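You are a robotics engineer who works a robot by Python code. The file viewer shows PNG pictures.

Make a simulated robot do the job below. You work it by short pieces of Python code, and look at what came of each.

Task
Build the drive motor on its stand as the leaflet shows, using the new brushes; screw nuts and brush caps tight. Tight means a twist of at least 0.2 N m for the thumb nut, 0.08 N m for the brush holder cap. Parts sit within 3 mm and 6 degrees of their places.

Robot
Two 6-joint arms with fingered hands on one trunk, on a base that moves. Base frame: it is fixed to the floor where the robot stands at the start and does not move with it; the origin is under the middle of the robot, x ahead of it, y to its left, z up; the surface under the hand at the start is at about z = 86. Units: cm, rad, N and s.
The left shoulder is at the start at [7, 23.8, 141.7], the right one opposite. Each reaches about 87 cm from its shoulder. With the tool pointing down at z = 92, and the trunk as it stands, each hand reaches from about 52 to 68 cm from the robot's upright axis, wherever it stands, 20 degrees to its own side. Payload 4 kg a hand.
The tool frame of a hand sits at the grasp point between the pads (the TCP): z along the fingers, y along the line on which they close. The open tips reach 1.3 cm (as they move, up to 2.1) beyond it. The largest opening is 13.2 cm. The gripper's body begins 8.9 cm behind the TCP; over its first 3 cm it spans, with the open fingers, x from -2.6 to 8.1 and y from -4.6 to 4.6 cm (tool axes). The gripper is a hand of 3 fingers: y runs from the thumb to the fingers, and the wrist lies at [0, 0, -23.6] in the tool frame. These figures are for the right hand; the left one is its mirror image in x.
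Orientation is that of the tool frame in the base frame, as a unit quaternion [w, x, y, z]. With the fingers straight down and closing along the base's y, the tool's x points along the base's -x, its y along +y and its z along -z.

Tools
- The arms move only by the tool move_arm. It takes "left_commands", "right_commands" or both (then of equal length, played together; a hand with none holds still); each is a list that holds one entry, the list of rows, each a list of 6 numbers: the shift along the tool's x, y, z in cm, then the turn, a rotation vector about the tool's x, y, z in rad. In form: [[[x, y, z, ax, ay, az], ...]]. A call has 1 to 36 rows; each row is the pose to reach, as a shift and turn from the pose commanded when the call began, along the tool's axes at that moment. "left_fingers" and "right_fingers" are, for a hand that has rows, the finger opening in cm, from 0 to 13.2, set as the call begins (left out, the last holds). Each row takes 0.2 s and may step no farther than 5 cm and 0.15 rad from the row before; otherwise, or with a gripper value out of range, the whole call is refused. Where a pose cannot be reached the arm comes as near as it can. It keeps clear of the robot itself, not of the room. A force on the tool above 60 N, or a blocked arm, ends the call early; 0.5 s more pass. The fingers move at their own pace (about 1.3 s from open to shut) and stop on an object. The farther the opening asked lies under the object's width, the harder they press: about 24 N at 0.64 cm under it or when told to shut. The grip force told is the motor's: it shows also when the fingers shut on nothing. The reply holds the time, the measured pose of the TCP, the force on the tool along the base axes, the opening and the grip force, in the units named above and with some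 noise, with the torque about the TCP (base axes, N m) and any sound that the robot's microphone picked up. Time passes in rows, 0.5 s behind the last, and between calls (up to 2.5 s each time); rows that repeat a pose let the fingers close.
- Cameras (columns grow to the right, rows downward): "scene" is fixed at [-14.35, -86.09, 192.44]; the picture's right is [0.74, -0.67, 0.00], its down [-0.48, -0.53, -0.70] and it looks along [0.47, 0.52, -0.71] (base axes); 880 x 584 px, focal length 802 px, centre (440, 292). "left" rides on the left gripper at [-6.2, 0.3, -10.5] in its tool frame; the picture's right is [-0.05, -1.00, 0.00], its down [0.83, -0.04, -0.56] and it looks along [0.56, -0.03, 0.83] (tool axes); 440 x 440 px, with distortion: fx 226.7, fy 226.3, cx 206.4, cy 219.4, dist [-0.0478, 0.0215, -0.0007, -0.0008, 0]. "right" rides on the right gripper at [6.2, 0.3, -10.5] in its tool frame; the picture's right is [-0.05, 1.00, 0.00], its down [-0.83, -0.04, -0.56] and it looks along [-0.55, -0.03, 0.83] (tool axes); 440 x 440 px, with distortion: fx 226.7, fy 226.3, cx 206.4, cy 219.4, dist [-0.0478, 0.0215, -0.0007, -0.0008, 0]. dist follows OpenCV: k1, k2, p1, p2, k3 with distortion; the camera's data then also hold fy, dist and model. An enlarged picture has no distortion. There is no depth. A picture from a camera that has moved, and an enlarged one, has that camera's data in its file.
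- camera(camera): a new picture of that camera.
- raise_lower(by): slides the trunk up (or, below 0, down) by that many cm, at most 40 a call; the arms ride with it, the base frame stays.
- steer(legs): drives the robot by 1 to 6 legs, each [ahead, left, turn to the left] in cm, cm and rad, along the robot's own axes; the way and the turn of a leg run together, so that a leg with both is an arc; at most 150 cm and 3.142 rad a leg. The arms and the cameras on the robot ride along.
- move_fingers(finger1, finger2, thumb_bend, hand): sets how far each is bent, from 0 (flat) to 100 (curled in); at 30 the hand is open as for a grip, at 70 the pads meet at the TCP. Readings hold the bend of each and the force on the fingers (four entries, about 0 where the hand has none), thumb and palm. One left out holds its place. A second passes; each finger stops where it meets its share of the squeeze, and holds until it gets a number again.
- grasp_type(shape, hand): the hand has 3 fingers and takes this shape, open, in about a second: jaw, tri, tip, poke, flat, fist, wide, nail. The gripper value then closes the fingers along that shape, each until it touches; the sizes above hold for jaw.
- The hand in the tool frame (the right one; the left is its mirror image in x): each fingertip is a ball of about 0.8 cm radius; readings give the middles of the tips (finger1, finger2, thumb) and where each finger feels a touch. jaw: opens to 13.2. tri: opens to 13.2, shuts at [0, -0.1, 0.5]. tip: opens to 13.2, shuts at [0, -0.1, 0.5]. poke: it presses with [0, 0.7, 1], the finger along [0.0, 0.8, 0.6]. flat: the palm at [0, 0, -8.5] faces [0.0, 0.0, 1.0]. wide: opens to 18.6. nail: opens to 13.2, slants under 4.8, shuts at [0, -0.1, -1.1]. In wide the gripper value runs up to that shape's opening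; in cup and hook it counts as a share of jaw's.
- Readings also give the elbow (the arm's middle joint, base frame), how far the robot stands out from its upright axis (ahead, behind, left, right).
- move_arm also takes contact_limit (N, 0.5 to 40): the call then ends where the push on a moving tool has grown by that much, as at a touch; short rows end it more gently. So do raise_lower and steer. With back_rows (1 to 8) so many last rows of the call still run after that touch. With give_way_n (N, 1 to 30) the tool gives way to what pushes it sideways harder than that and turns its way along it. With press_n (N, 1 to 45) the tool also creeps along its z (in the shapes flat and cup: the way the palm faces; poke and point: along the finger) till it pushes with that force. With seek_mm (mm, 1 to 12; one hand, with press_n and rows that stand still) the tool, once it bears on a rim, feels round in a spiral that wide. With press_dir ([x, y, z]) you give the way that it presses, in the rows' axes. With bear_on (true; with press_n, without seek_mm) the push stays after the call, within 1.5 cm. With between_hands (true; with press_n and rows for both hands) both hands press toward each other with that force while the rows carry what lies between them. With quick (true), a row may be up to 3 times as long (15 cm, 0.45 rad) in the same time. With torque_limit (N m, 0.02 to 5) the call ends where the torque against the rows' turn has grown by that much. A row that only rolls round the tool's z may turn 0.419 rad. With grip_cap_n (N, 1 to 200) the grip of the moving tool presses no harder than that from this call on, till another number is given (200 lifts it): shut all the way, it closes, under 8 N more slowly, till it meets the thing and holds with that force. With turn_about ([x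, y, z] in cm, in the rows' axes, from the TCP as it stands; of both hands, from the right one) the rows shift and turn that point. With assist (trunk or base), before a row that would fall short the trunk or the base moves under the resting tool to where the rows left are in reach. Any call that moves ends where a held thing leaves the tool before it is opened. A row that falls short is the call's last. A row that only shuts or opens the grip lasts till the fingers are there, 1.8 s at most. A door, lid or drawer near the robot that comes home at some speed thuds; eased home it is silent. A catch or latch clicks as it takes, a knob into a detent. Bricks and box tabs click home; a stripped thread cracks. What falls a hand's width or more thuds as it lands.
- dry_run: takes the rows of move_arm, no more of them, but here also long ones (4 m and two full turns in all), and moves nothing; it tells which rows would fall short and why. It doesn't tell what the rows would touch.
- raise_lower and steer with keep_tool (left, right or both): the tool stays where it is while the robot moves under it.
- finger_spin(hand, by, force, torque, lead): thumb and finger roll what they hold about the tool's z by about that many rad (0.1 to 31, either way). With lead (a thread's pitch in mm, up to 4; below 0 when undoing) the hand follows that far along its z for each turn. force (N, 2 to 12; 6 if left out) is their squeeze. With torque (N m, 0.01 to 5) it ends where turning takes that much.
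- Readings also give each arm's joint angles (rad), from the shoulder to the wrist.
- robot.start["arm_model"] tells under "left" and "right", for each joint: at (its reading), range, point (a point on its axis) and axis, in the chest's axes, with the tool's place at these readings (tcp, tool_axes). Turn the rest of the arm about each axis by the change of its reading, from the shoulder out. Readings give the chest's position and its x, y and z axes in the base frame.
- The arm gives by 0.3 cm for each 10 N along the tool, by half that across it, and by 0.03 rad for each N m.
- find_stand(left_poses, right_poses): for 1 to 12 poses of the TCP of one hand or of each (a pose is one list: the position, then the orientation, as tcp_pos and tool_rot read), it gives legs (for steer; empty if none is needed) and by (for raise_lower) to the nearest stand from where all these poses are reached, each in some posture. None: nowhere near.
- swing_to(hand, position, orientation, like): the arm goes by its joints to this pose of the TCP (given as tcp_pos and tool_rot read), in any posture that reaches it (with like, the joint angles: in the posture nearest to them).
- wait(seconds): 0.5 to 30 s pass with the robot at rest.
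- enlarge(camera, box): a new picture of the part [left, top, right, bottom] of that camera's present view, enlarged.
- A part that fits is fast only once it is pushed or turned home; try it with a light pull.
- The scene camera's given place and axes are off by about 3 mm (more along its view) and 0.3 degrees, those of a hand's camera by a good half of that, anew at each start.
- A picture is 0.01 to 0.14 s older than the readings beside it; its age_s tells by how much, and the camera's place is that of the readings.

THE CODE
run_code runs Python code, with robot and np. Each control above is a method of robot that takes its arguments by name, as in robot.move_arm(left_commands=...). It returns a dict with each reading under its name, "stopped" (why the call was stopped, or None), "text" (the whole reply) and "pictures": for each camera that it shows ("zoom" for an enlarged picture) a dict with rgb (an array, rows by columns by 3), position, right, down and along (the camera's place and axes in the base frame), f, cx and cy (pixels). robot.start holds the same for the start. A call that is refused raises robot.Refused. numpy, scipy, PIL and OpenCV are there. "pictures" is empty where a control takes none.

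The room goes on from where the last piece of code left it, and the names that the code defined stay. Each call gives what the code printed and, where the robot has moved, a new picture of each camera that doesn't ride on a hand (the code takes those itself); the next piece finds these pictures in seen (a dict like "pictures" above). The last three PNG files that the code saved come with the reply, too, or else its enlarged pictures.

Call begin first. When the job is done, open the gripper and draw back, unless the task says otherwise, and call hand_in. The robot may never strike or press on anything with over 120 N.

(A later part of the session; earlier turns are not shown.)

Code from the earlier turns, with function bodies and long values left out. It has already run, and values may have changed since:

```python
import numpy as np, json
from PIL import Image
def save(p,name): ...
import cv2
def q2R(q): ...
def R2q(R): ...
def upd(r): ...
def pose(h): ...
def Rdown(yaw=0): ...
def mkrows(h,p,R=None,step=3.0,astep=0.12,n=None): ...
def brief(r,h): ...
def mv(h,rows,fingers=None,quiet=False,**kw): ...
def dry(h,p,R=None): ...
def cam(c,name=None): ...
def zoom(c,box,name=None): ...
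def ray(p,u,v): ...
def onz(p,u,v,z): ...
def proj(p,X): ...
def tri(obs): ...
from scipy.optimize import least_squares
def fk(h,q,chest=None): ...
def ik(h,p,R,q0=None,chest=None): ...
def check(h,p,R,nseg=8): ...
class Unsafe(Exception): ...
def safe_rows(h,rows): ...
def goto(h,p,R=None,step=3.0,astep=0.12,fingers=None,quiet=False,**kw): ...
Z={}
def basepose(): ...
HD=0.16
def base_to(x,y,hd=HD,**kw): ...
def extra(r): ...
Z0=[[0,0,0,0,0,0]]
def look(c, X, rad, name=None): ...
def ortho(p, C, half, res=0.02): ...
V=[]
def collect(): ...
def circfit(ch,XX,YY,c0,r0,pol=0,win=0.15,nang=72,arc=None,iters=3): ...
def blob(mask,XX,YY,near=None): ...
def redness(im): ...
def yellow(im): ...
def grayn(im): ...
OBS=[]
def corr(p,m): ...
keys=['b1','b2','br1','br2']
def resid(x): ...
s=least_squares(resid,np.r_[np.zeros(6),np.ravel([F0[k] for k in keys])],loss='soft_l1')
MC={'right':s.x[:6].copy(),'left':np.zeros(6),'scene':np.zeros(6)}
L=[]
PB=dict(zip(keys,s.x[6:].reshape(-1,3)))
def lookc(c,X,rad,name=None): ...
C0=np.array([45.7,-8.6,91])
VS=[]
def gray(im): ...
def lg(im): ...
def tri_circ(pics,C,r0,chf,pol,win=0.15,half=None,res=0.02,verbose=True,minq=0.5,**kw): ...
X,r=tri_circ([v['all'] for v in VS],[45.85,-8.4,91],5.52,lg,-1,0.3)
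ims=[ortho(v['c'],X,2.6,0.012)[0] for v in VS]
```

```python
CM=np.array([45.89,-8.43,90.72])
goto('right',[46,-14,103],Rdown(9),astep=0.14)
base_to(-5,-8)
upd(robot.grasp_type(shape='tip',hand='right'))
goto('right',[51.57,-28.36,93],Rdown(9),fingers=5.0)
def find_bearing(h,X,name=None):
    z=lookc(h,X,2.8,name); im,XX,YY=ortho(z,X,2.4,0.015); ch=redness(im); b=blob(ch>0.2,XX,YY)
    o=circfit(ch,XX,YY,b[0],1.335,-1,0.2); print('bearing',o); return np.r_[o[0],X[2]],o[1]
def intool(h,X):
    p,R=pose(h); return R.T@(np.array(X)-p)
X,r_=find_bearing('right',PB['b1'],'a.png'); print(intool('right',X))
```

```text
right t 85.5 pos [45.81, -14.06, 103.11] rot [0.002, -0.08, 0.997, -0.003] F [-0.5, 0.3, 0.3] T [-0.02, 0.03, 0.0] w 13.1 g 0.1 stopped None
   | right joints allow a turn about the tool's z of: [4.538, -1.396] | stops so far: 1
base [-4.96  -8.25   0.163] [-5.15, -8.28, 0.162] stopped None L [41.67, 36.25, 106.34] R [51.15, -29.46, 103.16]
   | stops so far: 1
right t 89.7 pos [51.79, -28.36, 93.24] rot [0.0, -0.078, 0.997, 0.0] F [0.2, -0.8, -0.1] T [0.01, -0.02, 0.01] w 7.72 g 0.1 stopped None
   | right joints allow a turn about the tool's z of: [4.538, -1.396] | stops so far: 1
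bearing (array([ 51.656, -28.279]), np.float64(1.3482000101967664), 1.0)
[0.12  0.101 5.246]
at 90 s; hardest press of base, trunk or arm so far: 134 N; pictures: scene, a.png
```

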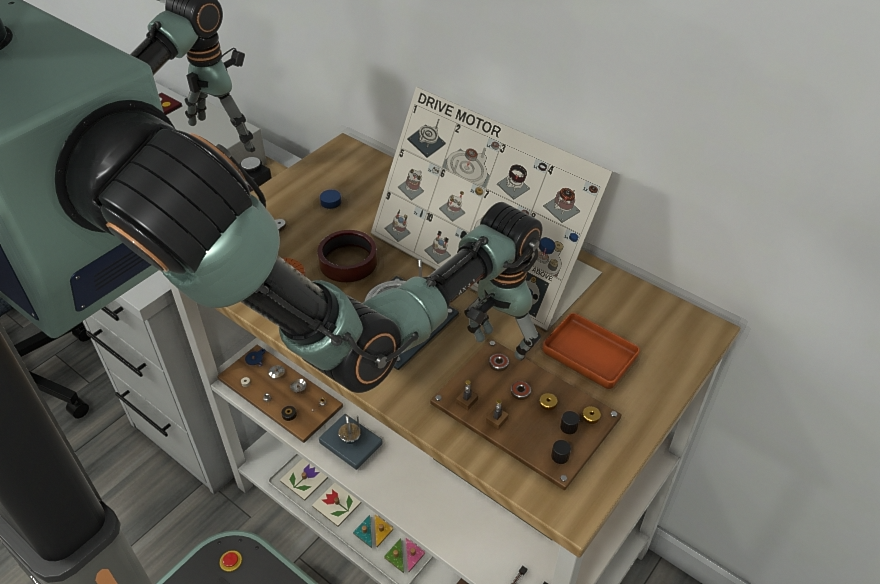

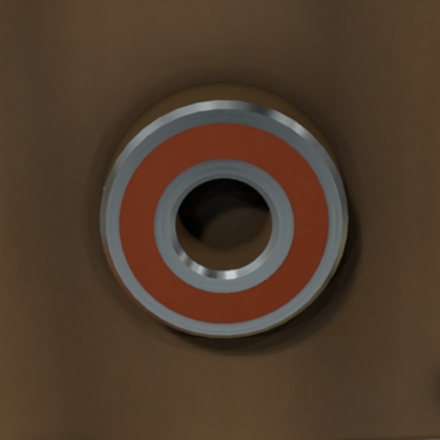

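```python
def rel(h,d=(0,0,0),rv=(0,0,0),n=None,step=1.0,hold=0,fingers=None,quiet=False,chk=True,**kw):
    # shift d in base axes, turn rv in tool axes, from the commanded pose
    p,R=pose(h); dt=R.T@np.array(d,float); rv=np.array(rv,float)
    if n is None: n=int(max(1,np.ceil(np.linalg.norm(dt)/step),np.ceil(np.linalg.norm(rv)/0.12)))
    rows=[[float(x) for x in np.r_[dt*(i+1)/n,rv*(i+1)/n]] for i in range(n)]; rows+=[rows[-1]]*hold
    if chk and (np.linalg.norm(dt)>0.01 or np.linalg.norm(rv)>0.01): safe_rows(h,rows)
    return mv(h,rows,fingers,quiet,**kw)
def grip(h,w,n=3,**kw):
    r=mv(h,Z0*n,w,**kw); print('   tips',r[h+'_fingertips'],'ff',r[h+'_finger forces']); return r
def extra(r):
    ls=[l for l in r['text'].split('\n') if not l.startswith(('left_','right_','time_s','trunk travel','robot x','stands out','chest ','hardest press of base, trunk or arm so far: 134','stops so far','right joints allow','left joints allow'))]
    if ls: print('   |',' | '.join(ls))
grip('right',4.4)
goto('right',[X[0],X[1]-0.12,89.5],Rdown(9),step=1.5)
X,r_=find_bearing('right',PB['b1']); print(intool('right',X))
t=intool('right',X); p,R=pose('right')
rel('right',R@np.array([t[0],t[1]-0.12,0]))
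r=rel('right',[0,0,-1.6],step=0.1,contact_limit=2)
print(r['text'])
X,r_=find_bearing('right',PB['b1']); print(intool('right',X))
zoom('right',[130,130,290,290],'a.png')
```

```text
right t 91.1 pos [51.76, -28.34, 93.23] rot [0.0, -0.078, 0.997, 0.0] F [0.2, -0.2, -0.4] T [0.02, 0.01, -0.01] w 4.42 g 0.0 stopped None
   tips [[1.17, 2.87, 0.52], [-1.2, 2.91, 0.52], [0.01, -3.14, 0.35]] ff [0.0, 0.1, 0.1, 0.1, 0.1, 0.1]
right t 92.2 pos [51.62, -28.42, 89.27] rot [0.0, -0.078, 0.997, 0.0] F [0.0, 0.4, 0.3] T [0.01, 0.03, -0.01] w 4.44 g 0.0 stopped None
bearing (array([ 51.515, -28.281]), np.float64(1.3308331679564405), 1.0)
[0.082 0.154 1.276]
right t 92.9 pos [51.42, -28.41, 89.38] rot [0.0, -0.078, 0.997, 0.0] F [-0.7, -0.6, 0.3] T [0.0, -0.05, 0.02] w 4.44 g 0.0 stopped None
right t 95.4 pos [51.41, -28.49, 88.68] rot [0.0, -0.078, 0.997, 0.0] F [0.1, -0.3, 0.2] T [-0.03, -0.01, 0.0] w 4.41 g 0.0 stopped stopped in row 10 (right hand): the force on the tool changed by as much as was asked; the commanded pose now lies on the row's line, as far along as the tool got
   | stopped in row 10 (right hand): the force on the tool changed by as much as was asked; the commanded pose now lies on the row's line, as far along as the tool got
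time_s: 95.4
left_tcp_pos: [41.68, 36.38, 106.19]
left_tool_rot: [0.003, -0.082, 0.997, 0.0]
left_force: [-1.3, 0.5, 0.8]
left_wrist_torque: [0.0, 0.0, 0.02]
left_width: 13.2
left_grip_force: 0.0
left_shape: jaw
left_bend: [30.0, 30.0, 30.0]
left_finger forces: [0.0, 0.0, 0.0, 0.0, 0.0, 0.0]
left_fingertips: [[-1.24, 7.41, 0.53], [1.21, 7.47, 0.56], [0.03, -7.57, 0.41]]
left_joint angles: [0.438, 0.333, 0.0, 1.456, 0.318, -1.89, 1.532]
left_elbow: [11.18, 29.22, 122.57]
right_tcp_pos: [51.41, -28.49, 88.68]
right_tool_rot: [0.0, -0.078, 0.997, 0.0]
right_force: [0.1, -0.3, 0.2]
right_wrist_torque: [-0.03, -0.01, 0.0]
right_width: 4.41
right_grip_force: 0.0
right_shape: tip
right_bend: [57.0, 57.0, 57.0]
right_finger forces: [0.1, 0.1, 0.1, 0.0, 0.4, 0.0]
right_fingertips: [[1.25, 2.99, 0.48], [-1.19, 2.99, 0.48], [0.01, -3.14, 0.35]]
right_touch: [-, -, [-0.01, -3.51, 1.45]]
right_joint angles: [0.393, 0.106, 0.0, 1.014, 0.099, -1.407, -1.62]
right_elbow: [20.21, -31.56, 120.15]
right joints allow a turn about the tool's z of: [4.538, -1.396]
trunk travel left (down, up): [-93.3, 0.7]
robot x, y, heading: [-5.16, -8.27, 0.162]
stands out: [62.4, 25.9, 44.8, 36.1]
chest position: [-5.15, -8.14, 148.76]
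chest axes: [[0.9866, 0.1628, -0.0028], [-0.1628, 0.9867, -0.0003], [0.0027, 0.0007, 1.0]]
hardest press of base, trunk or arm so far: 134 N
stops so far: 1
stopped in row 10 (right hand): the force on the tool changed by as much as was asked; the commanded pose now lies on the row's line, as far along as the tool got
bearing (array([ 51.586, -28.317]), np.float64(1.3377888234746491), 1.0)
[-0.201  0.143  0.686]
at 95 s; hardest press of base, trunk or arm so far: 134 N; pictures: scene, a.png
```

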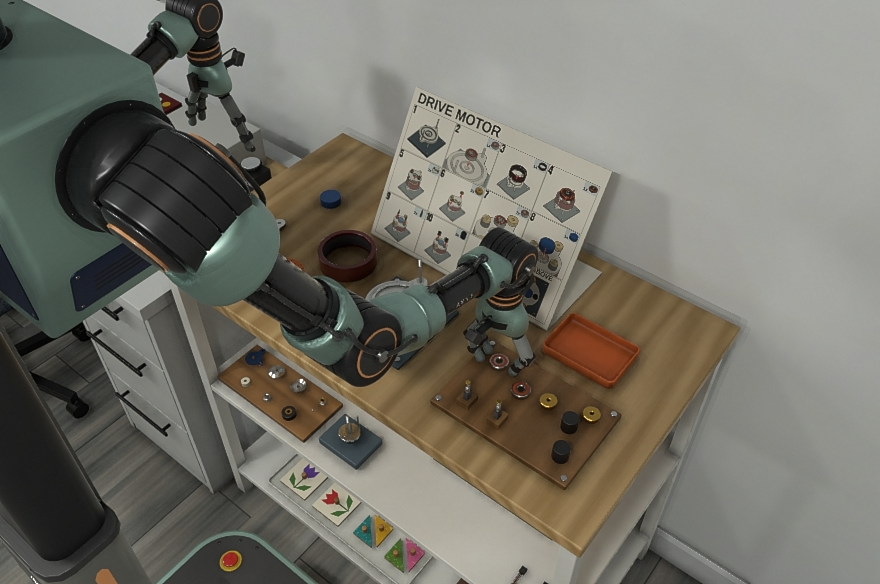

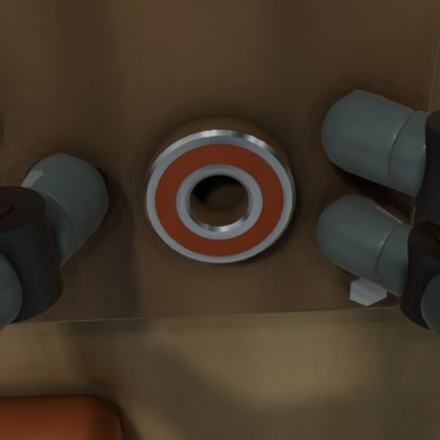

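```python
p,R=pose('right')
rel('right',R@np.array([-0.15,0,0]))
r=grip('right',0,n=4,grip_cap_n=6); print(r.get('right_touch'))
X,r_=find_bearing('right',PB['b1']); print(intool('right',X))
zoom('right',[130,130,290,290],'a.png')
zoom('scene',[470,330,550,400],'b.png')
```

```text
right t 96.0 pos [51.43, -28.52, 88.67] rot [0.0, -0.078, 0.997, 0.0] F [0.7, -0.3, 0.1] T [0.0, 0.0, -0.01] w 4.47 g 0.1 stopped None
right t 97.8 pos [51.45, -28.54, 88.72] rot [0.001, -0.078, 0.997, 0.0] F [-0.1, -0.7, 0.9] T [0.0, -0.02, 0.02] w 2.41 g 4.9 stopped None
   tips [[1.17, 1.84, 0.51], [-1.18, 2.12, 0.6], [0.01, -2.11, 0.42]] ff [2.0, 4.0, 0.1, 0.0, 5.0, 0.1]
[[0.82, 1.3, 0.61], [-0.96, 1.69, 0.69], [-0.12, -1.49, 0.62]]
bearing (array([ 51.593, -28.356]), np.float64(1.3361650859210747), 1.0)
[-0.168  0.16   0.726]
at 98 s; hardest press of base, trunk or arm so far: 134 N; pictures: scene, a.png, b.png
```

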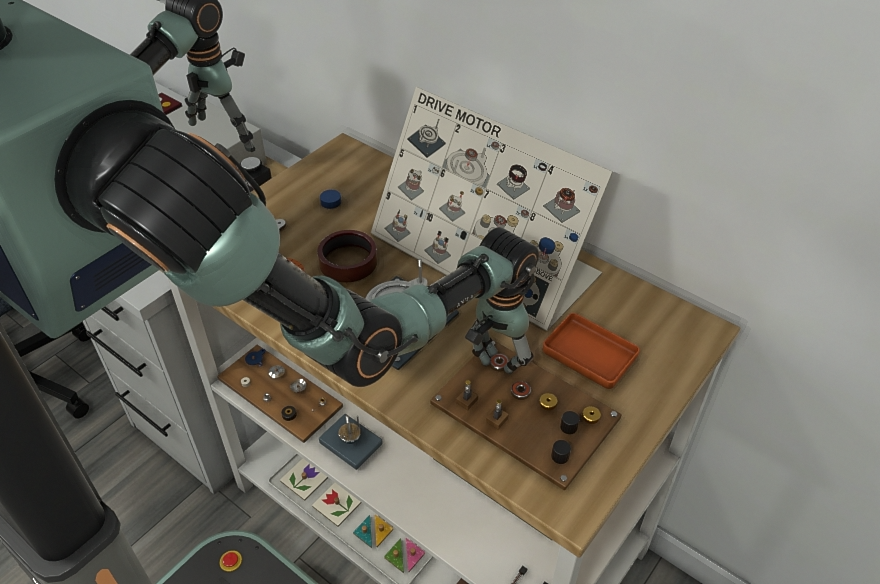

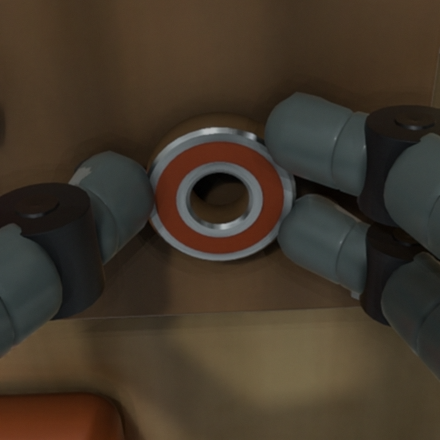

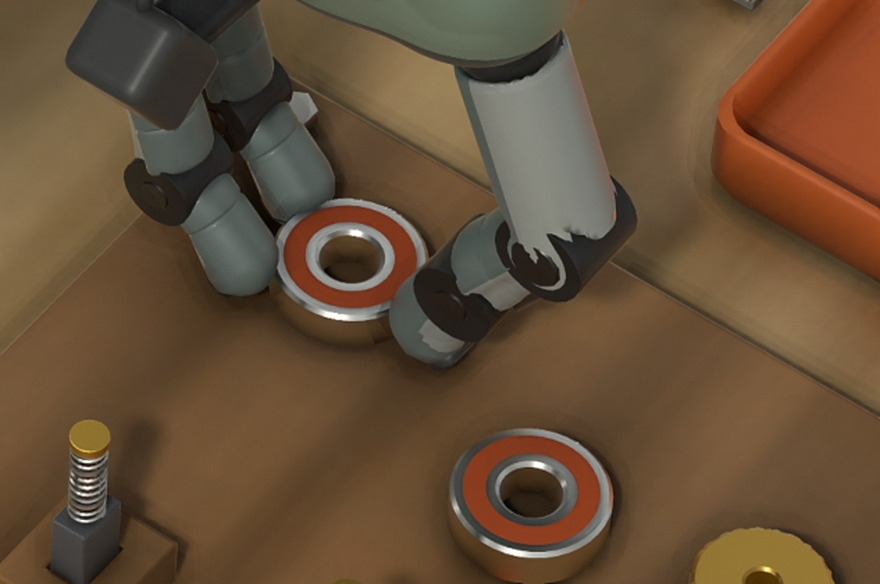

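```python
r=rel('right',[0,0,2.4],step=0.4); print(r['right_fingertips'],r['right_finger forces'],r.get('right_touch'))
# camera pose in the tool frame, averaged over the pictures so far
def mount(c,pics):
    P=[];Rs=[]
    for z in pics:
        p,R=z['pose']; P.append(R.T@(np.array(z['position'])-p)); Rs.append(R.T@np.c_[z['right'],z['down'],z['along']])
    return np.array(P),np.array(Rs)
pp=[look('right',pose('right')[0],2.5)]
P,Rs=mount('right',pp); print(P,Rs[0])
CT={'right':(np.array([6.2,0.3,-10.5]),None)}
zoom('right',[130,130,290,290],'a.png')
zoom('scene',[470,320,550,390],'b.png')
```

```text
right t 99.6 pos [51.43, -28.58, 91.29] rot [0.001, -0.078, 0.997, 0.0] F [0.2, 0.2, -0.8] T [-0.02, 0.01, -0.02] w 2.41 g 5.9 stopped None
[[1.17, 1.84, 0.51], [-1.24, 2.15, 0.5], [0.01, -2.11, 0.42]] [2.2, 3.3, 0.0, 0.1, 5.0, 0.0] [[0.83, 1.37, 0.6], [-0.81, 1.62, 0.58], [-0.03, -1.54, 0.59]]
[[  6.005   0.431 -10.332]] [[-0.051 -0.83  -0.555]
 [ 0.999 -0.042 -0.028]
 [ 0.    -0.556  0.832]]
at 100 s; hardest press of base, trunk or arm so far: 134 N; pictures: scene, a.png, b.png
```

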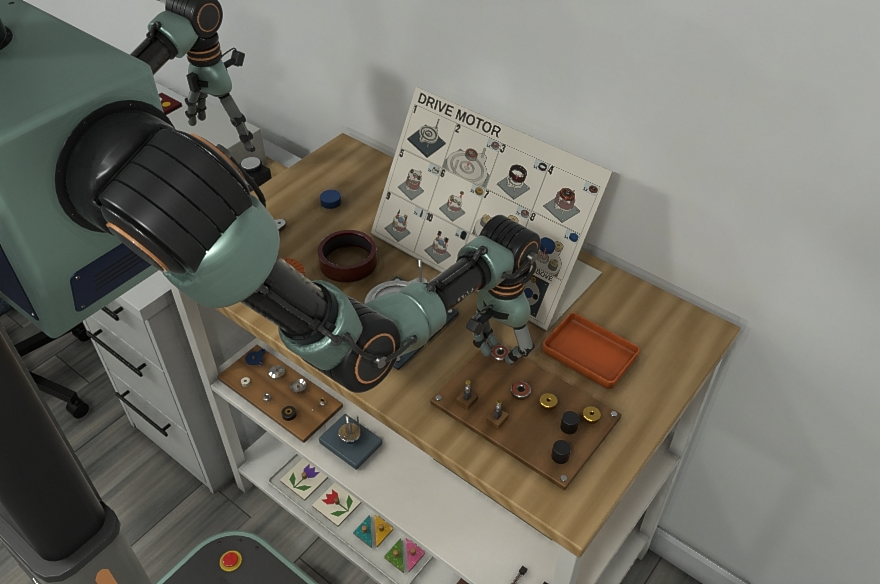

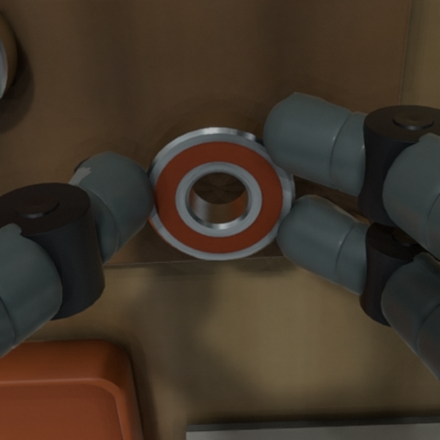

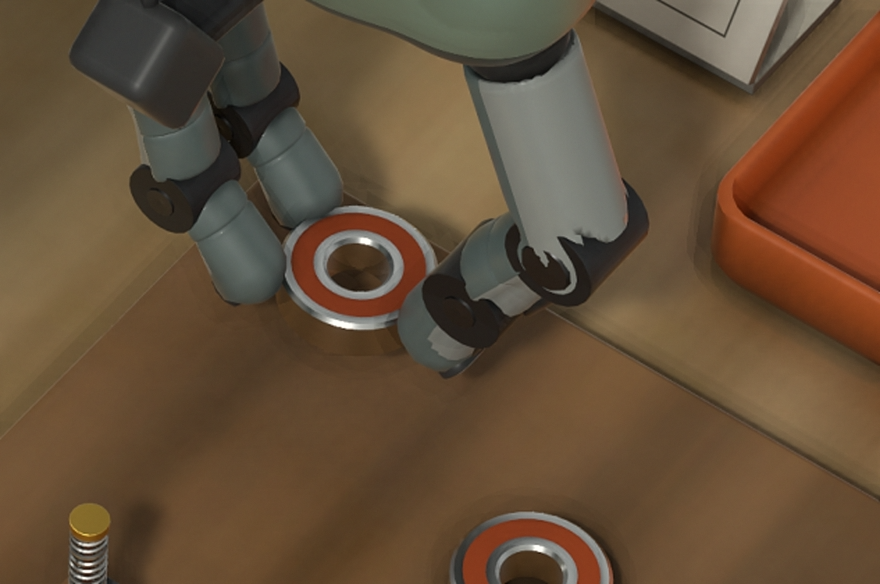

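```python
pics=[v['b1'] for v in V]+[v['c'] for v in VS[:0]]+pp
P,Rs=mount('right',pics); print(P.mean(0),P.std(0)); print(Rs.mean(0),Rs.std(0).max())
def orthon(M):
    U,_,Vt=np.linalg.svd(M); return U@Vt
CT={'right':(np.array([6.2,0.3,-10.5]),orthon(Rs.mean(0)))}
def fixcam(z,h,ps=None):
    p,R=ps or z['pose']; cp,cR=CT[h]; q=dict(z); q['position']=p+R@cp; q['right'],q['down'],q['along']=(R@cR).T
    return corr(q,MC[h])
# redo the calibration with TCP-based camera poses as a second, independent set of noise
def resid2(x):
    out=[]
    for i,k,p,uv in OBS:
        X=x[6+3*keys.index(k):][:3]
        for mode in (0,1):
            q=dict(p)
            if mode: 
                pz,R=p['pose']; cp,cR=CT['right']; q['position']=pz+R@cp; q['right'],q['down'],q['along']=(R@cR).T
            q=corr(q,x[:6]); out+=list((proj(q,X)-uv)/q['f']*np.linalg.norm(X-q['position'])/0.12)
    return np.r_[out,x[:3]/0.2,x[3:6]/0.004,(x[8]-88.15)/0.05]
s2=least_squares(resid2,s.x); print(s2.x[:3],s2.x[3:6]*57.3); print(s2.x[6:].reshape(-1,3)); print(np.std(s2.fun[:-7].reshape(-1,2,2),axis=(0,2))*0.12)
```

```text
[  6.153   0.323 -10.49 ] [0.091 0.156 0.091]
[[-0.051 -0.831 -0.555]
 [ 0.999 -0.043 -0.028]
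 [-0.    -0.555  0.832]] 0.0020841030302332277
[-0.068  0.053  0.101] [-0.078 -0.032 -0.04 ]
[[ 51.613 -28.339  88.152]
 [ 50.057 -34.86   88.175]
 [ 42.413 -30.332  92.044]
 [ 43.371 -36.191  91.959]]
[0.089 0.076]
at 100 s; hardest press of base, trunk or arm so far: 134 N; pictures: none, as the robot has not moved
```

```python
MC['right']=s2.x[:6].copy(); PB=dict(zip(keys,s2.x[6:].reshape(-1,3)))
def lookf(h,X,rad,name=None):
    z=look(h,X,rad,name); return None if z is None else fixcam(z,h)
def circ3(p,X0,r_true,chf,pol,win=0.15,res=0.015,init=None,**kw):
    im,XX,YY=ortho(p,X0,r_true+1.0,res); ch=chf(im); c0=X0
    if init is not None: c0=blob(init(im),XX,YY)[0]
    o=circfit(ch,XX,YY,c0,r_true,pol,win,**kw); c=np.r_[o[0],X0[2]]
    return c,p['position']+(c-p['position'])*r_true/o[1],o[1],o[2]
def held_bearing(h,zt=0.56,name=None):
    p,R=pose(h); X0=p+R@np.array([-0.1,0.15,zt]); z=lookf(h,X0,2.8,name)
    c,c3,r,q=circ3(z,X0,1.325,redness,-1,0.2,init=lambda im:redness(im)>0.2)
    print('held bearing: plane',intool(h,c),'by size',intool(h,c3),r,q); return intool(h,c)
hb=held_bearing('right')
goto('right',[50,-29,101],Rdown(9),step=2)
base_to(-10.5,7)
goto('right',[CM[0]-0.1,CM[1]-0.15,101],Rdown(9),step=2)
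goto('right',[CM[0]-0.1,CM[1]-0.15,94],Rdown(9),step=1.5)
hb=held_bearing('right')
z=lookf('right',CM,7,'a.png'); z=lookf('right',CM+[0,0,1],3.5,'b.png')
```

```text
held bearing: plane [-0.146  0.084  0.56 ] by size [-0.212  0.083  0.676] 1.31121498334129 1.0
right t 101.2 pos [50.01, -28.9, 100.89] rot [0.0, -0.078, 0.997, 0.0] F [0.4, 0.2, -0.7] T [0.0, 0.01, 0.05] w 2.41 g 5.9 stopped None
base [-10.58    6.81    0.164] [-10.78, 6.44, 0.166] stopped None L [36.17, 51.4, 106.12] R [44.67, -13.81, 100.82]
right t 104.9 pos [45.78, -8.67, 100.82] rot [0.0, -0.078, 0.997, 0.0] F [0.8, 0.4, 0.0] T [-0.01, 0.02, 0.03] w 2.41 g 5.5 stopped None
right t 107.0 pos [45.77, -8.54, 94.21] rot [0.0, -0.078, 0.997, 0.0] F [-0.1, 0.0, -1.3] T [0.0, 0.01, 0.01] w 2.41 g 6.3 stopped None
held bearing: plane [-0.144  0.084  0.56 ] by size [-0.225  0.082  0.703] 1.3079729647103453 1.0
at 107 s; hardest press of base, trunk or arm so far: 134 N; pictures: scene, a.png, b.png
```

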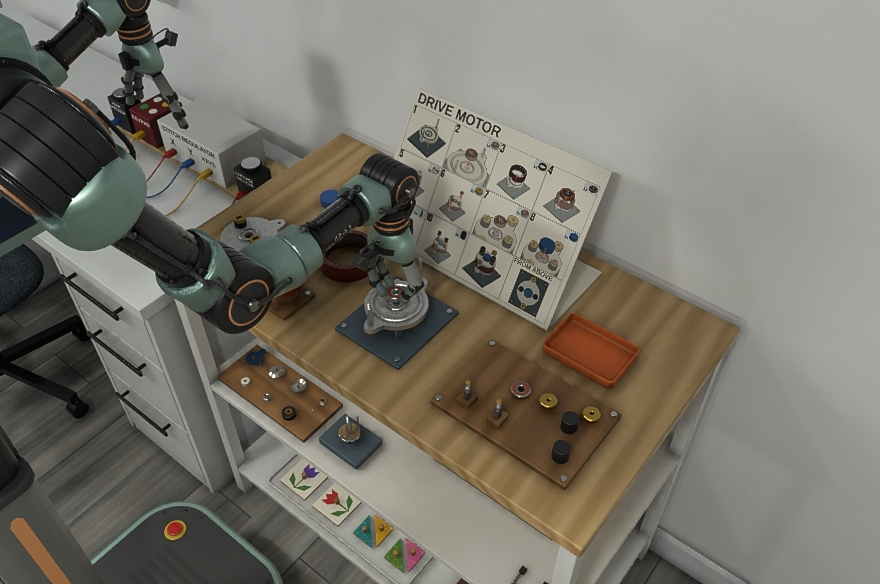

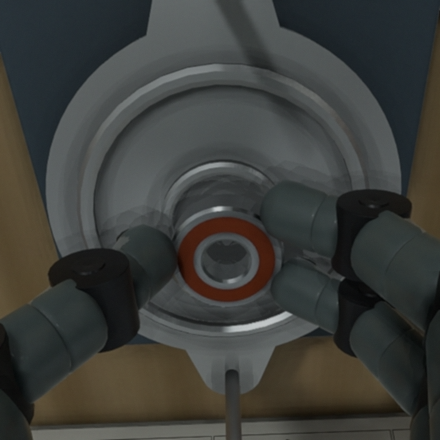

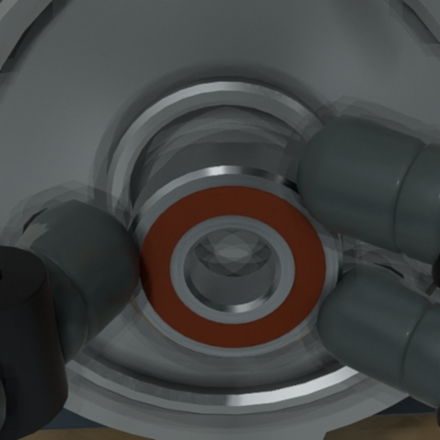

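```python
CM[2]=90.85
def stand_in_tool(h,name=None):
    z=lookf(h,CM,7,name)
    c,c3,r,q=circ3(z,CM,5.6,lg,-1,0.35,res=0.025,nang=144)
    print('stand: plane',c,intool(h,c),'by size',c3,intool(h,c3),'r %.3f q %.2f'%(r,q)); return intool(h,c),intool(h,c3)
a,b=stand_in_tool('right')
p,R=pose('right'); d=(a+b)/2-hb; d[2]=1.0
rel('right',R@d)
a,b=stand_in_tool('right','a.png')
z=lookf('right',CM+[0,0,1],3.0,'b.png')
```

```text
stand: plane [45.986 -8.498 90.85 ] [-0.22   0.008  3.36 ] by size [46.002 -8.496 90.814] [-0.236  0.008  3.396] r 5.585 q 0.79
right t 107.8 pos [45.97, -8.5, 93.17] rot [0.001, -0.078, 0.997, 0.0] F [-0.6, -0.3, -0.6] T [0.01, -0.01, -0.02] w 2.41 g 5.6 stopped None
stand: plane [45.961 -8.407 90.85 ] [-0.001  0.094  2.32 ] by size [45.996 -8.402 90.776] [-0.036  0.093  2.394] r 5.568 q 0.73
at 108 s; hardest press of base, trunk or arm so far: 134 N; pictures: scene, a.png, b.png
```

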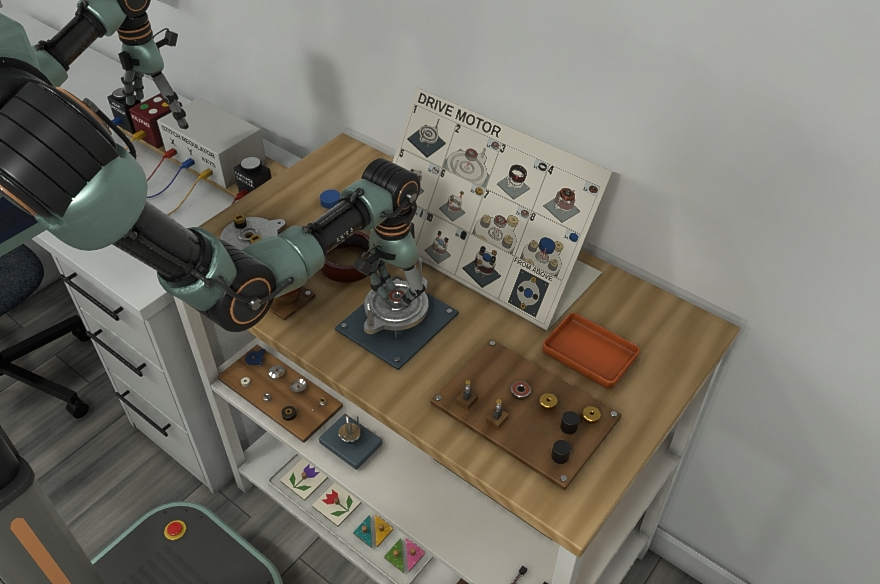

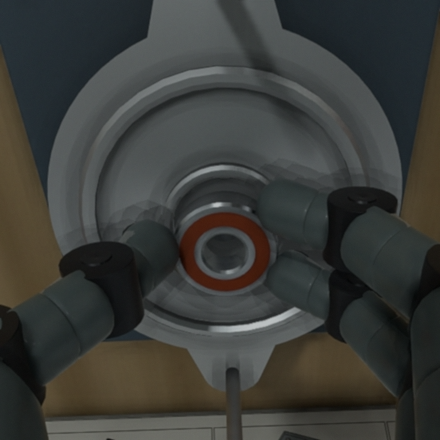

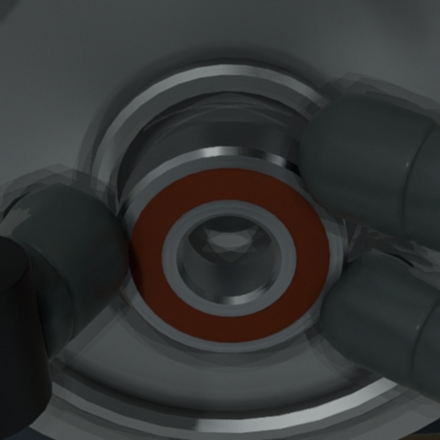

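```python
p,R=pose('right')
rel('right',R@np.array([0.10,0,0.2]))
a,b=stand_in_tool('right')
d=(a+b)/2-hb; print(d)
if np.hypot(*d[:2])>0.06:
    rel('right',R@np.array([d[0]*0.7,d[1]*0.7,0.05])); a,b=stand_in_tool('right')
r=rel('right',[0,0,-0.9],step=0.08,contact_limit=3); print(r['right_fingertips'],r['right_finger forces'],r.get('right_touch'))
a,b=stand_in_tool('right'); hb2=held_bearing('right',name='a.png')
zoom('scene',[365,270,435,335],'b.png')
```

```text
right t 108.3 pos [45.71, -8.69, 92.91] rot [0.0, -0.078, 0.997, 0.0] F [0.1, 0.2, -0.6] T [-0.02, -0.02, -0.03] w 2.41 g 5.6 stopped None
stand: plane [45.875 -8.506 90.85 ] [-0.192  0.156  2.06 ] by size [45.932 -8.498 90.736] [-0.249  0.156  2.174] r 5.549 q 0.72
[-0.077  0.072  1.557]
right t 108.7 pos [45.72, -8.62, 92.94] rot [0.0, -0.078, 0.997, 0.0] F [0.0, 0.0, -0.6] T [0.02, 0.01, 0.01] w 2.41 g 6.2 stopped None
stand: plane [45.872 -8.529 90.85 ] [-0.164  0.067  2.09 ] by size [45.909 -8.524 90.775] [-0.201  0.066  2.165] r 5.567 q 0.70
right t 110.2 pos [45.75, -8.57, 92.97] rot [0.001, -0.078, 0.997, 0.0] F [-0.2, -0.4, 3.1] T [-0.02, -0.04, -0.02] w 2.37 g 5.4 stopped stopped in row 5 (right hand): the force on the tool changed by as much as was asked; the commanded pose now lies on the row's line, as far along as the tool got
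   | stopped in row 5 (right hand): the force on the tool changed by as much as was asked; the commanded pose now lies on the row's line, as far along as the tool got
[[1.18, 1.65, 0.37], [-1.24, 1.92, 0.52], [0.03, -1.88, 0.27]] [2.1, 2.5, 0.0, 0.0, 3.9, 0.0] [[0.81, 1.06, 0.51], [-0.83, 1.36, 0.54], [-0.05, -1.5, 1.0]]
stand: plane [45.869 -8.523 90.85 ] [-0.121  0.028  2.12 ] by size [45.901 -8.519 90.784] [-0.153  0.027  2.186] r 5.571 q 0.79
held bearing: plane [-0.146  0.041  0.56 ] by size [-0.772  0.022  1.663] 1.204344968588269 0.8103448275862069
at 110 s; hardest press of base, trunk or arm so far: 134 N; pictures: scene, a.png, b.png
```

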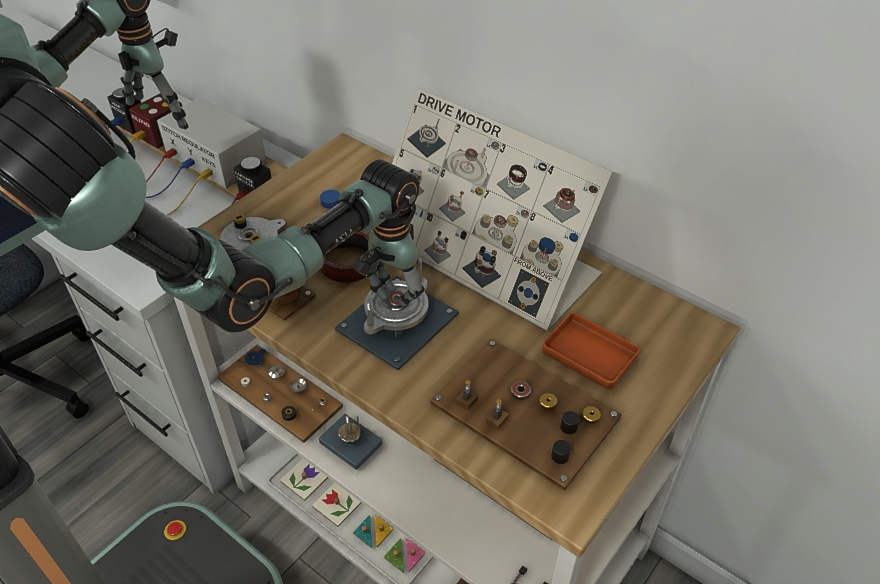

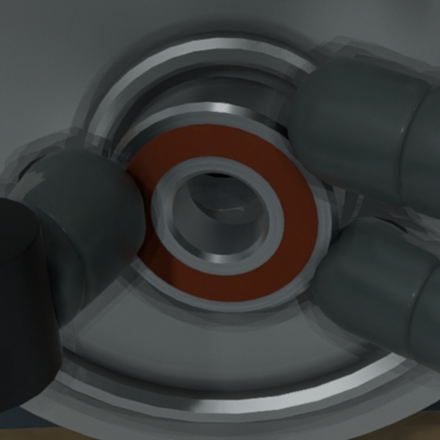

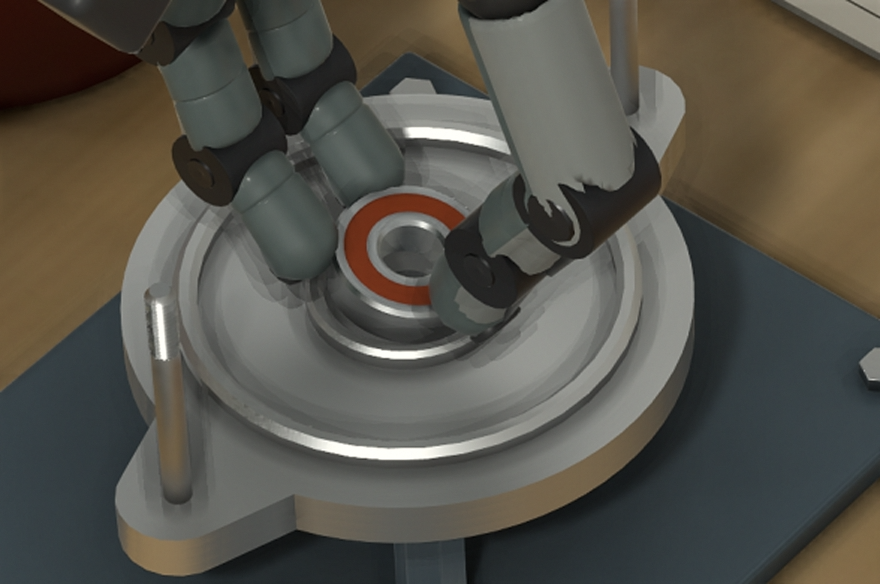

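```python
rel('right',[0,0,0.08])
grip('right',4.2,n=4)
rel('right',[0,0,2],step=0.7)
z=lookf('right',CM+[0,0,0.7],3.0,'a.png')
zoom('scene',[365,270,435,335],'b.png')
a,b=stand_in_tool('right')
c,c3,r,q=circ3(z,CM+[0,0,1.0],1.315,redness,-1,0.2,init=lambda im:redness(im)>0.2); print(c,c3,r,q,intool('right',c))
```

```text
right t 110.7 pos [45.87, -8.53, 93.09] rot [0.001, -0.078, 0.997, 0.0] F [0.2, 1.3, 3.2] T [-0.04, 0.01, -0.02] w 2.24 g 5.5 stopped None
right t 112.3 pos [45.73, -8.58, 92.91] rot [0.0, -0.078, 0.997, 0.0] F [0.4, 0.0, 0.1] T [0.01, -0.03, 0.0] w 4.12 g 0.2 stopped None
   tips [[1.21, 2.92, 0.48], [-1.17, 2.92, 0.53], [-0.01, -3.0, 0.43]] ff [0.0, 0.0, 0.1, 0.0, 0.0, 0.0]
right t 113.3 pos [45.7, -8.58, 94.96] rot [0.001, -0.078, 0.997, 0.0] F [0.2, 0.0, -0.6] T [0.02, -0.02, -0.02] w 4.12 g 0.1 stopped None
stand: plane [45.894 -8.487 90.85 ] [-0.198  0.063  4.11 ] by size [45.939 -8.481 90.744] [-0.244  0.062  4.216] r 5.560 q 0.76
[45.834 -8.467 91.85 ] [45.778 -8.475 91.972] 1.3269926996050645 1.0 [-0.144  0.091  3.11 ]
at 113 s; hardest press of base, trunk or arm so far: 134 N; pictures: scene, a.png, b.png
```

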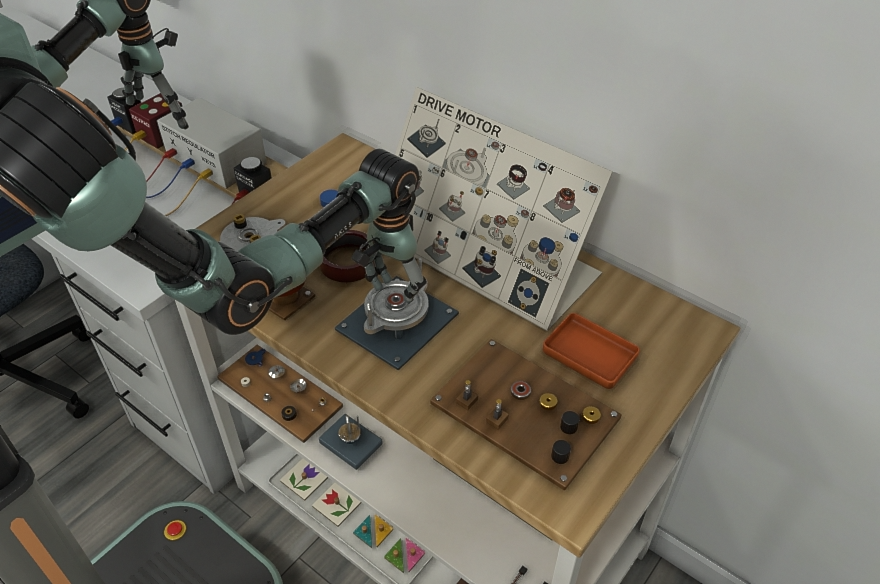

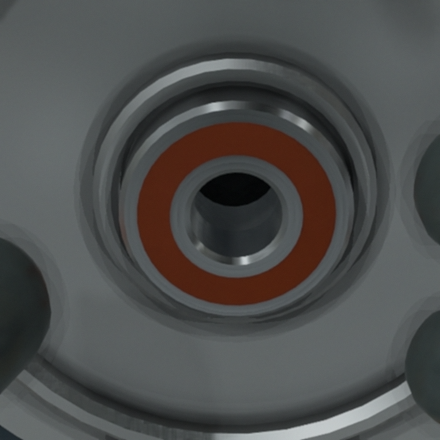

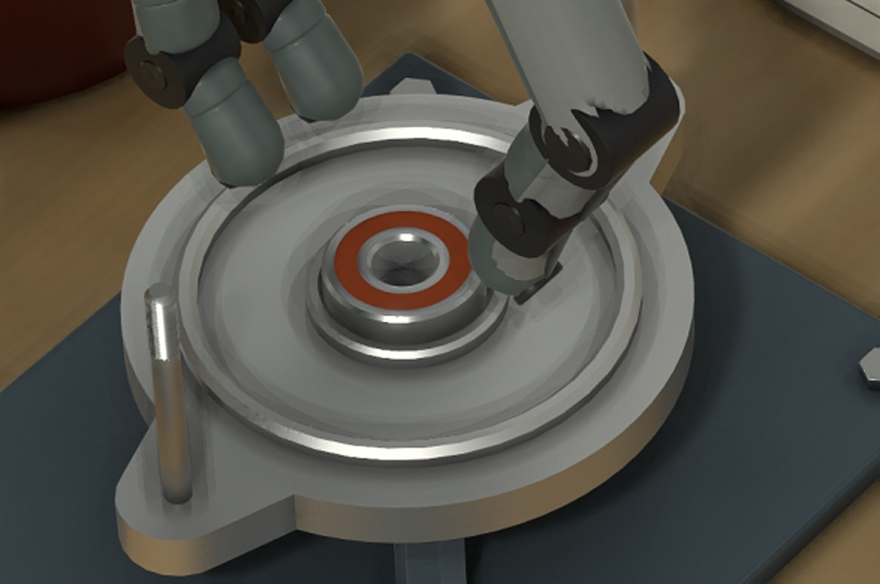

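```python
def detect(p,X,r,chf,pol,win=0.2,init=None,res=0.015,half=None,**kw):
    im,XX,YY=ortho(p,X,half or r+1.2,res); c0=X if init is None else blob(init(im),XX,YY)[0]
    o=circfit(chf(im),XX,YY,c0,r,pol,win,**kw); return proj(p,[o[0][0],o[0][1],X[2]]),o
SO=[]
for k in('b1','b2'):
    uv,o=detect(Z['brush'],PB[k],1.32,redness,-1,init=lambda im:redness(im)>0.2); print(k,o); SO.append((Z['brush'],PB[k],uv))
for k in('br1','br2'):
    uv,o=detect(Z['brush'],PB[k],0.4,yellow,-1,0.12,init=lambda im:yellow(im)>0.17); print(k,o); SO.append((Z['brush'],PB[k],uv))
CM=np.array([45.91,-8.48,90.82])
uv,o=detect(Z['stand'],CM,0.67,lg,1,0.2,init=lambda im:gray(im)<70); print(o); SO.append((Z['stand'],CM,uv))
def rs(x): return np.r_[np.ravel([(proj(corr(p,x),X)-uv)/p['f']*135/0.06 for p,X,uv in SO]),x[:3]/0.35,x[3:]/0.005]
s3=least_squares(rs,np.zeros(6)); print(s3.x,s3.fun[:-6]*0.06); MC['scene']=s3.x
def zs(box,name=None): return corr(zoom('scene',box,name),MC['scene'])
def height_on_axis(p,uv,xy):
    o,d=ray(p,*uv); t=((np.array(xy[:2])-o[:2])@d[:2])/(d[:2]@d[:2]); X=o+d*t; return X
z=zs([365,270,435,335]); uv,o=detect(z,CM+[0,0,1],1.32,redness,-1,init=lambda im:redness(im)>0.2)
ref=height_on_axis(corr(Z['stand'],MC['scene']),SO[-1][2],CM)
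print('hole',ref,'bearing',height_on_axis(z,uv,CM),o)
grip('right',0.5,n=5)
goto('right',[CM[0],CM[1],94],Rdown(9))
r=rel('right',[0,0,-1.5],step=0.1,contact_limit=8); print(r['right_finger forces'],r.get('right_touch'))
r=mv('right',Z0*6,press_n=12); print(r['right_finger forces'],r.get('right_touch'))
rel('right',[0,0,3]); grip('right',6)
z=zs([365,270,435,335],'b.png'); uv,o=detect(z,CM+[0,0,1],1.32,redness,-1,init=lambda im:redness(im)>0.2); print('bearing',height_on_axis(z,uv,CM),o)
```

```text
b1 (array([ 50.931, -28.864]), np.float64(1.329492853703804), 1.0)
b2 (array([ 49.365, -35.451]), np.float64(1.3304544273414254), 1.0)
br1 (array([ 41.683, -30.884]), np.float64(0.41375137150332864), 0.7538461538461538)
br2 (array([ 42.695, -36.744]), np.float64(0.4143173957135715), 0.855072463768116)
(array([45.249, -8.987]), np.float64(0.6587444139715861), 1.0)
[-0.006 -0.279  0.431  0.003  0.001 -0.002] [ 0.004  0.033 -0.043 -0.022  0.032 -0.044 -0.018 -0.016  0.027  0.047]
hole [45.89  -8.465 90.893] bearing [45.851 -8.435 91.846] (array([45.867, -8.414]), np.float64(1.332407376233098), 0.9710144927536232)
right t 115.9 pos [45.71, -8.56, 94.95] rot [0.0, -0.078, 0.997, 0.0] F [-0.7, -0.1, -0.3] T [0.01, 0.03, -0.04] w 0.52 g 0.0 stopped None
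   tips [[1.23, 1.0, 0.57], [-1.2, 1.03, 0.46], [0.02, -1.2, 0.38]] ff [0.0, 0.0, 0.1, 0.1, 0.0, 0.0]
right t 116.6 pos [46.09, -8.47, 93.94] rot [0.0, -0.078, 0.997, 0.0] F [0.6, 0.7, -0.3] T [-0.03, 0.02, 0.02] w 0.52 g 0.1 stopped None
right t 119.2 pos [46.12, -8.63, 93.44] rot [0.0, -0.078, 0.997, 0.0] F [0.6, 0.5, 2.8] T [-0.05, -0.02, 0.03] w 0.44 g 0.1 stopped stopped in row 11 (right hand): the force on the tool changed by as much as was asked; the commanded pose now lies on the row's line, as far along as the tool got
   | stopped in row 11 (right hand): the force on the tool changed by as much as was asked; the commanded pose now lies on the row's line, as far along as the tool got
[0.0, 0.0, 0.1, 0.0, 1.4, 0.0] [None, None, [0.15, -1.34, 1.46]]
right t 120.8 pos [46.08, -8.63, 93.39] rot [0.002, -0.077, 0.997, -0.003] F [-2.0, -1.4, 11.6] T [-0.1, 0.09, -0.03] w 0.51 g 0.1 stopped None
[2.7, 1.5, 0.0, 0.0, 7.5, 0.1] [[1.1, 0.89, 1.43], [-0.94, 0.78, 1.41], [0.2, -1.26, 1.37]]
right t 121.9 pos [46.02, -8.44, 96.0] rot [0.001, -0.079, 0.997, 0.0] F [1.3, 0.4, -0.7] T [-0.01, -0.02, 0.0] w 0.37 g 0.1 stopped None
right t 123.2 pos [46.03, -8.43, 95.98] rot [0.0, -0.079, 0.997, 0.0] F [0.3, 0.9, 0.3] T [0.04, 0.01, 0.02] w 5.96 g 0.1 stopped None
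   tips [[1.15, 3.83, 0.44], [-1.31, 3.78, 0.55], [0.01, -3.91, 0.41]] ff [0.1, 0.0, 0.1, 0.1, 0.0, 0.0]
bearing [45.85  -8.434 91.859] (array([45.873, -8.403]), np.float64(1.3328886923177854), 1.0)
at 123 s; hardest press of base, trunk or arm so far: 134 N; pictures: scene, b.png
```

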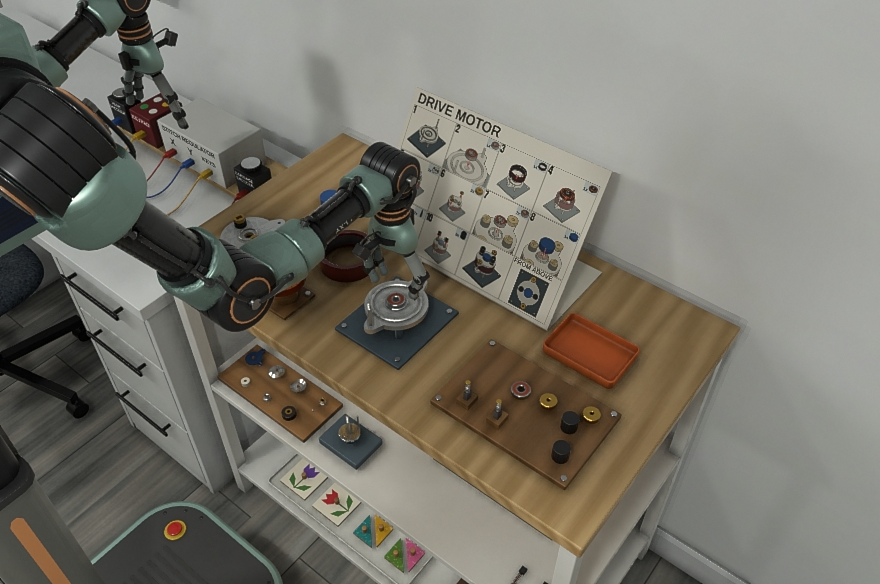

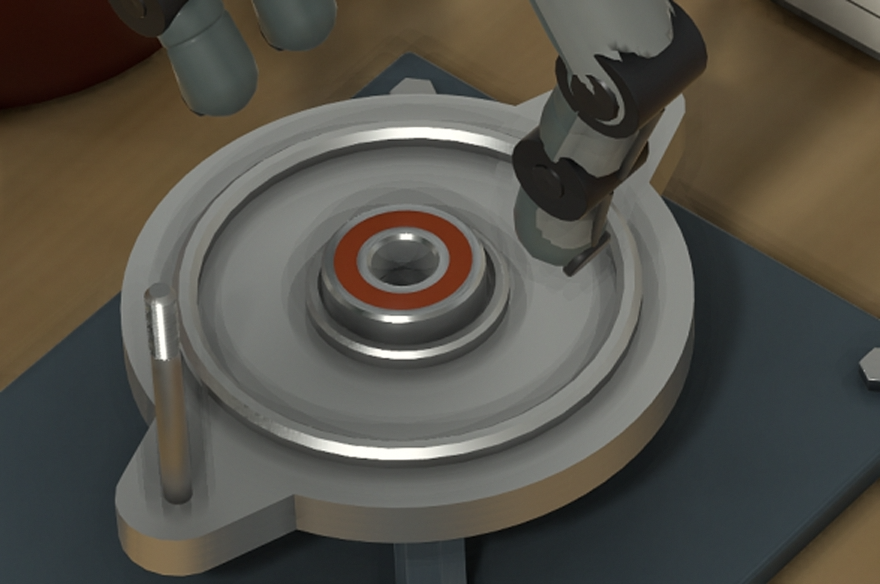

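```python
def brel(a,l,z):
    b=basepose(); c,s_=np.cos(b[2]),np.sin(b[2]); return np.array([b[0]+a*c-l*s_,b[1]+a*s_+l*c,z])
def base_for(X,a,l,**kw):
    c,s_=np.cos(HD),np.sin(HD); return base_to(X[0]-a*c+l*s_,X[1]-a*s_-l*c,**kw)
goto('right',[46,-9,103],Rdown(9))
goto('right',brel(47,-37,105),Rdown(9))
goto('left',brel(51,30,106),Rdown(9))
base_for(CM,54,27)
cam('left','a.png')
```

```text
right t 124.3 pos [46.05, -9.08, 102.97] rot [0.001, -0.079, 0.997, 0.0] F [0.1, 0.8, -0.3] T [0.01, -0.03, 0.0] w 5.97 g 0.1 stopped None
right t 125.8 pos [41.78, -22.02, 104.65] rot [0.0, -0.079, 0.997, 0.0] F [0.5, 0.5, -0.2] T [0.02, -0.01, -0.02] w 5.97 g 0.1 stopped None
left t 127.0 pos [34.98, 44.42, 106.0] rot [0.0, -0.078, 0.997, 0.0] F [0.4, 0.9, -0.1] T [-0.01, -0.03, 0.02] w 13.2 g 0.1 stopped None
base [ -3.43  -43.47    0.149] [-4.01, -43.52, 0.15] stopped None L [42.66, -6.31, 105.89] R [48.47, -73.01, 104.97]
at 130 s; hardest press of base, trunk or arm so far: 134 N; pictures: scene, a.png
```

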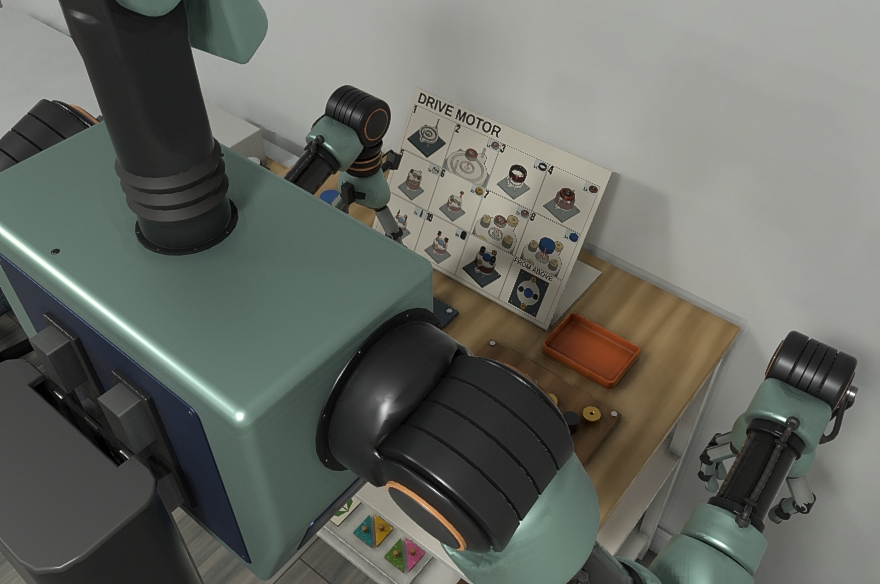

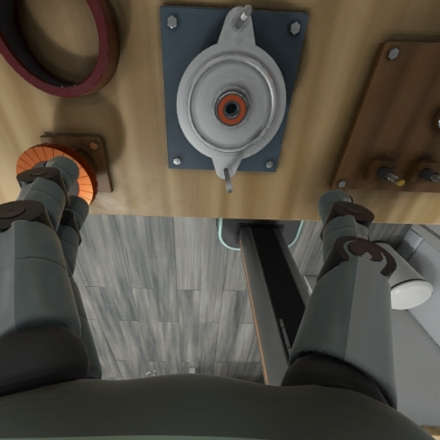

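```python
p=cam('left'); print('bin',onz(p,410,295,0),onz(p,385,255,0),onz(p,410,295,30),'base',onz(p,222,245,10),onz(p,300,235,10))
VL=[]
B1=np.array([45.89,-8.47,91.85])
for P,yaw in [([47,-8,101],9),([46,-8,100],65),([46,-8,101],-50),([46,-8,100],-110),([44,-7,101],-171),([45,-6,104],-230),([46,-7,104],-171),([46,-6,104],-81),([48,-7,104],9)]:
    goto('left',P,Rdown(yaw),astep=0.14,quiet=True); upd(robot.wait(seconds=0.5))
    VL.append(dict(all=look('left',CM,9.5),c=look('left',B1,2.6)))
P,Rs=mount('left',[v['c'] for v in VL]); print(P.mean(0),P.std(0)); print(Rs.mean(0))
CT['left']=(np.array([-6.2,0.3,-10.5]),orthon(Rs.mean(0)))
OL=[]
for v in VL:
    uv,o=detect(v['c'],B1,1.32,redness,-1,init=lambda im:redness(im)>0.2); print(o); OL.append((v['c'],uv,o[1]))
def resid3(x):
    out=[]
    for p,uv,r in OL:
        for mode in (0,1):
            q=dict(p)
            if mode:
                pz,R=p['pose']; cp,cR=CT['left']; q['position']=pz+R@cp; q['right'],q['down'],q['along']=(R@cR).T
            q=corr(q,x[:6]); X=x[6:]; out+=list((proj(q,X)-uv)/q['f']*np.linalg.norm(X-q['position'])/0.12)
    return np.r_[out,x[:3]/0.2,x[3:6]/0.004,(x[6:]-B1)/0.05]
s4=least_squares(resid3,np.r_[np.zeros(6),B1]); print(s4.x, np.std(s4.fun[:-9])*0.12); MC['left']=s4.x[:6].copy()
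ims=[ortho(corr(v['all'],MC['left']),CM,9,0.05)[0] for v in VL]
Image.fromarray(np.vstack([np.hstack(ims[:3]),np.hstack(ims[3:6]),np.hstack(ims[6:])])).save('a.png')
```

```text
bin [ -69.312 -201.03    -0.   ] [ -33.088 -151.385    0.   ] [ -38.894 -150.544   30.   ] base [-37.409 -32.234  10.   ] [-21.13 -76.38  10.  ]
[ -6.153   0.318 -10.537] [0.114 0.123 0.075]
[[-0.052  0.831  0.554]
 [-0.999 -0.042 -0.03 ]
 [-0.001 -0.555  0.832]]
(array([45.872, -8.104]), np.float64(1.3488971785695771), 1.0)
(array([45.651, -8.244]), np.float64(1.3537385931332706), 1.0)
(array([46.119, -8.554]), np.float64(1.3474534555107833), 1.0)
(array([45.962, -8.65 ]), np.float64(1.3527497366856613), 1.0)
(array([45.662, -8.622]), np.float64(1.3386120489305968), 1.0)
(array([45.672, -8.301]), np.float64(1.3469161969632828), 1.0)
(array([45.627, -8.613]), np.float64(1.3604276603726335), 1.0)
(array([45.994, -8.481]), np.float64(1.353062076874949), 1.0)
(array([45.987, -8.215]), np.float64(1.3507168460491519), 1.0)
[ 0.152  0.177  0.007 -0.001  0.001 -0.001 45.855 -8.437 91.844] 0.0927501674135282
at 155 s; hardest press of base, trunk or arm so far: 134 N; pictures: scene, a.png
```

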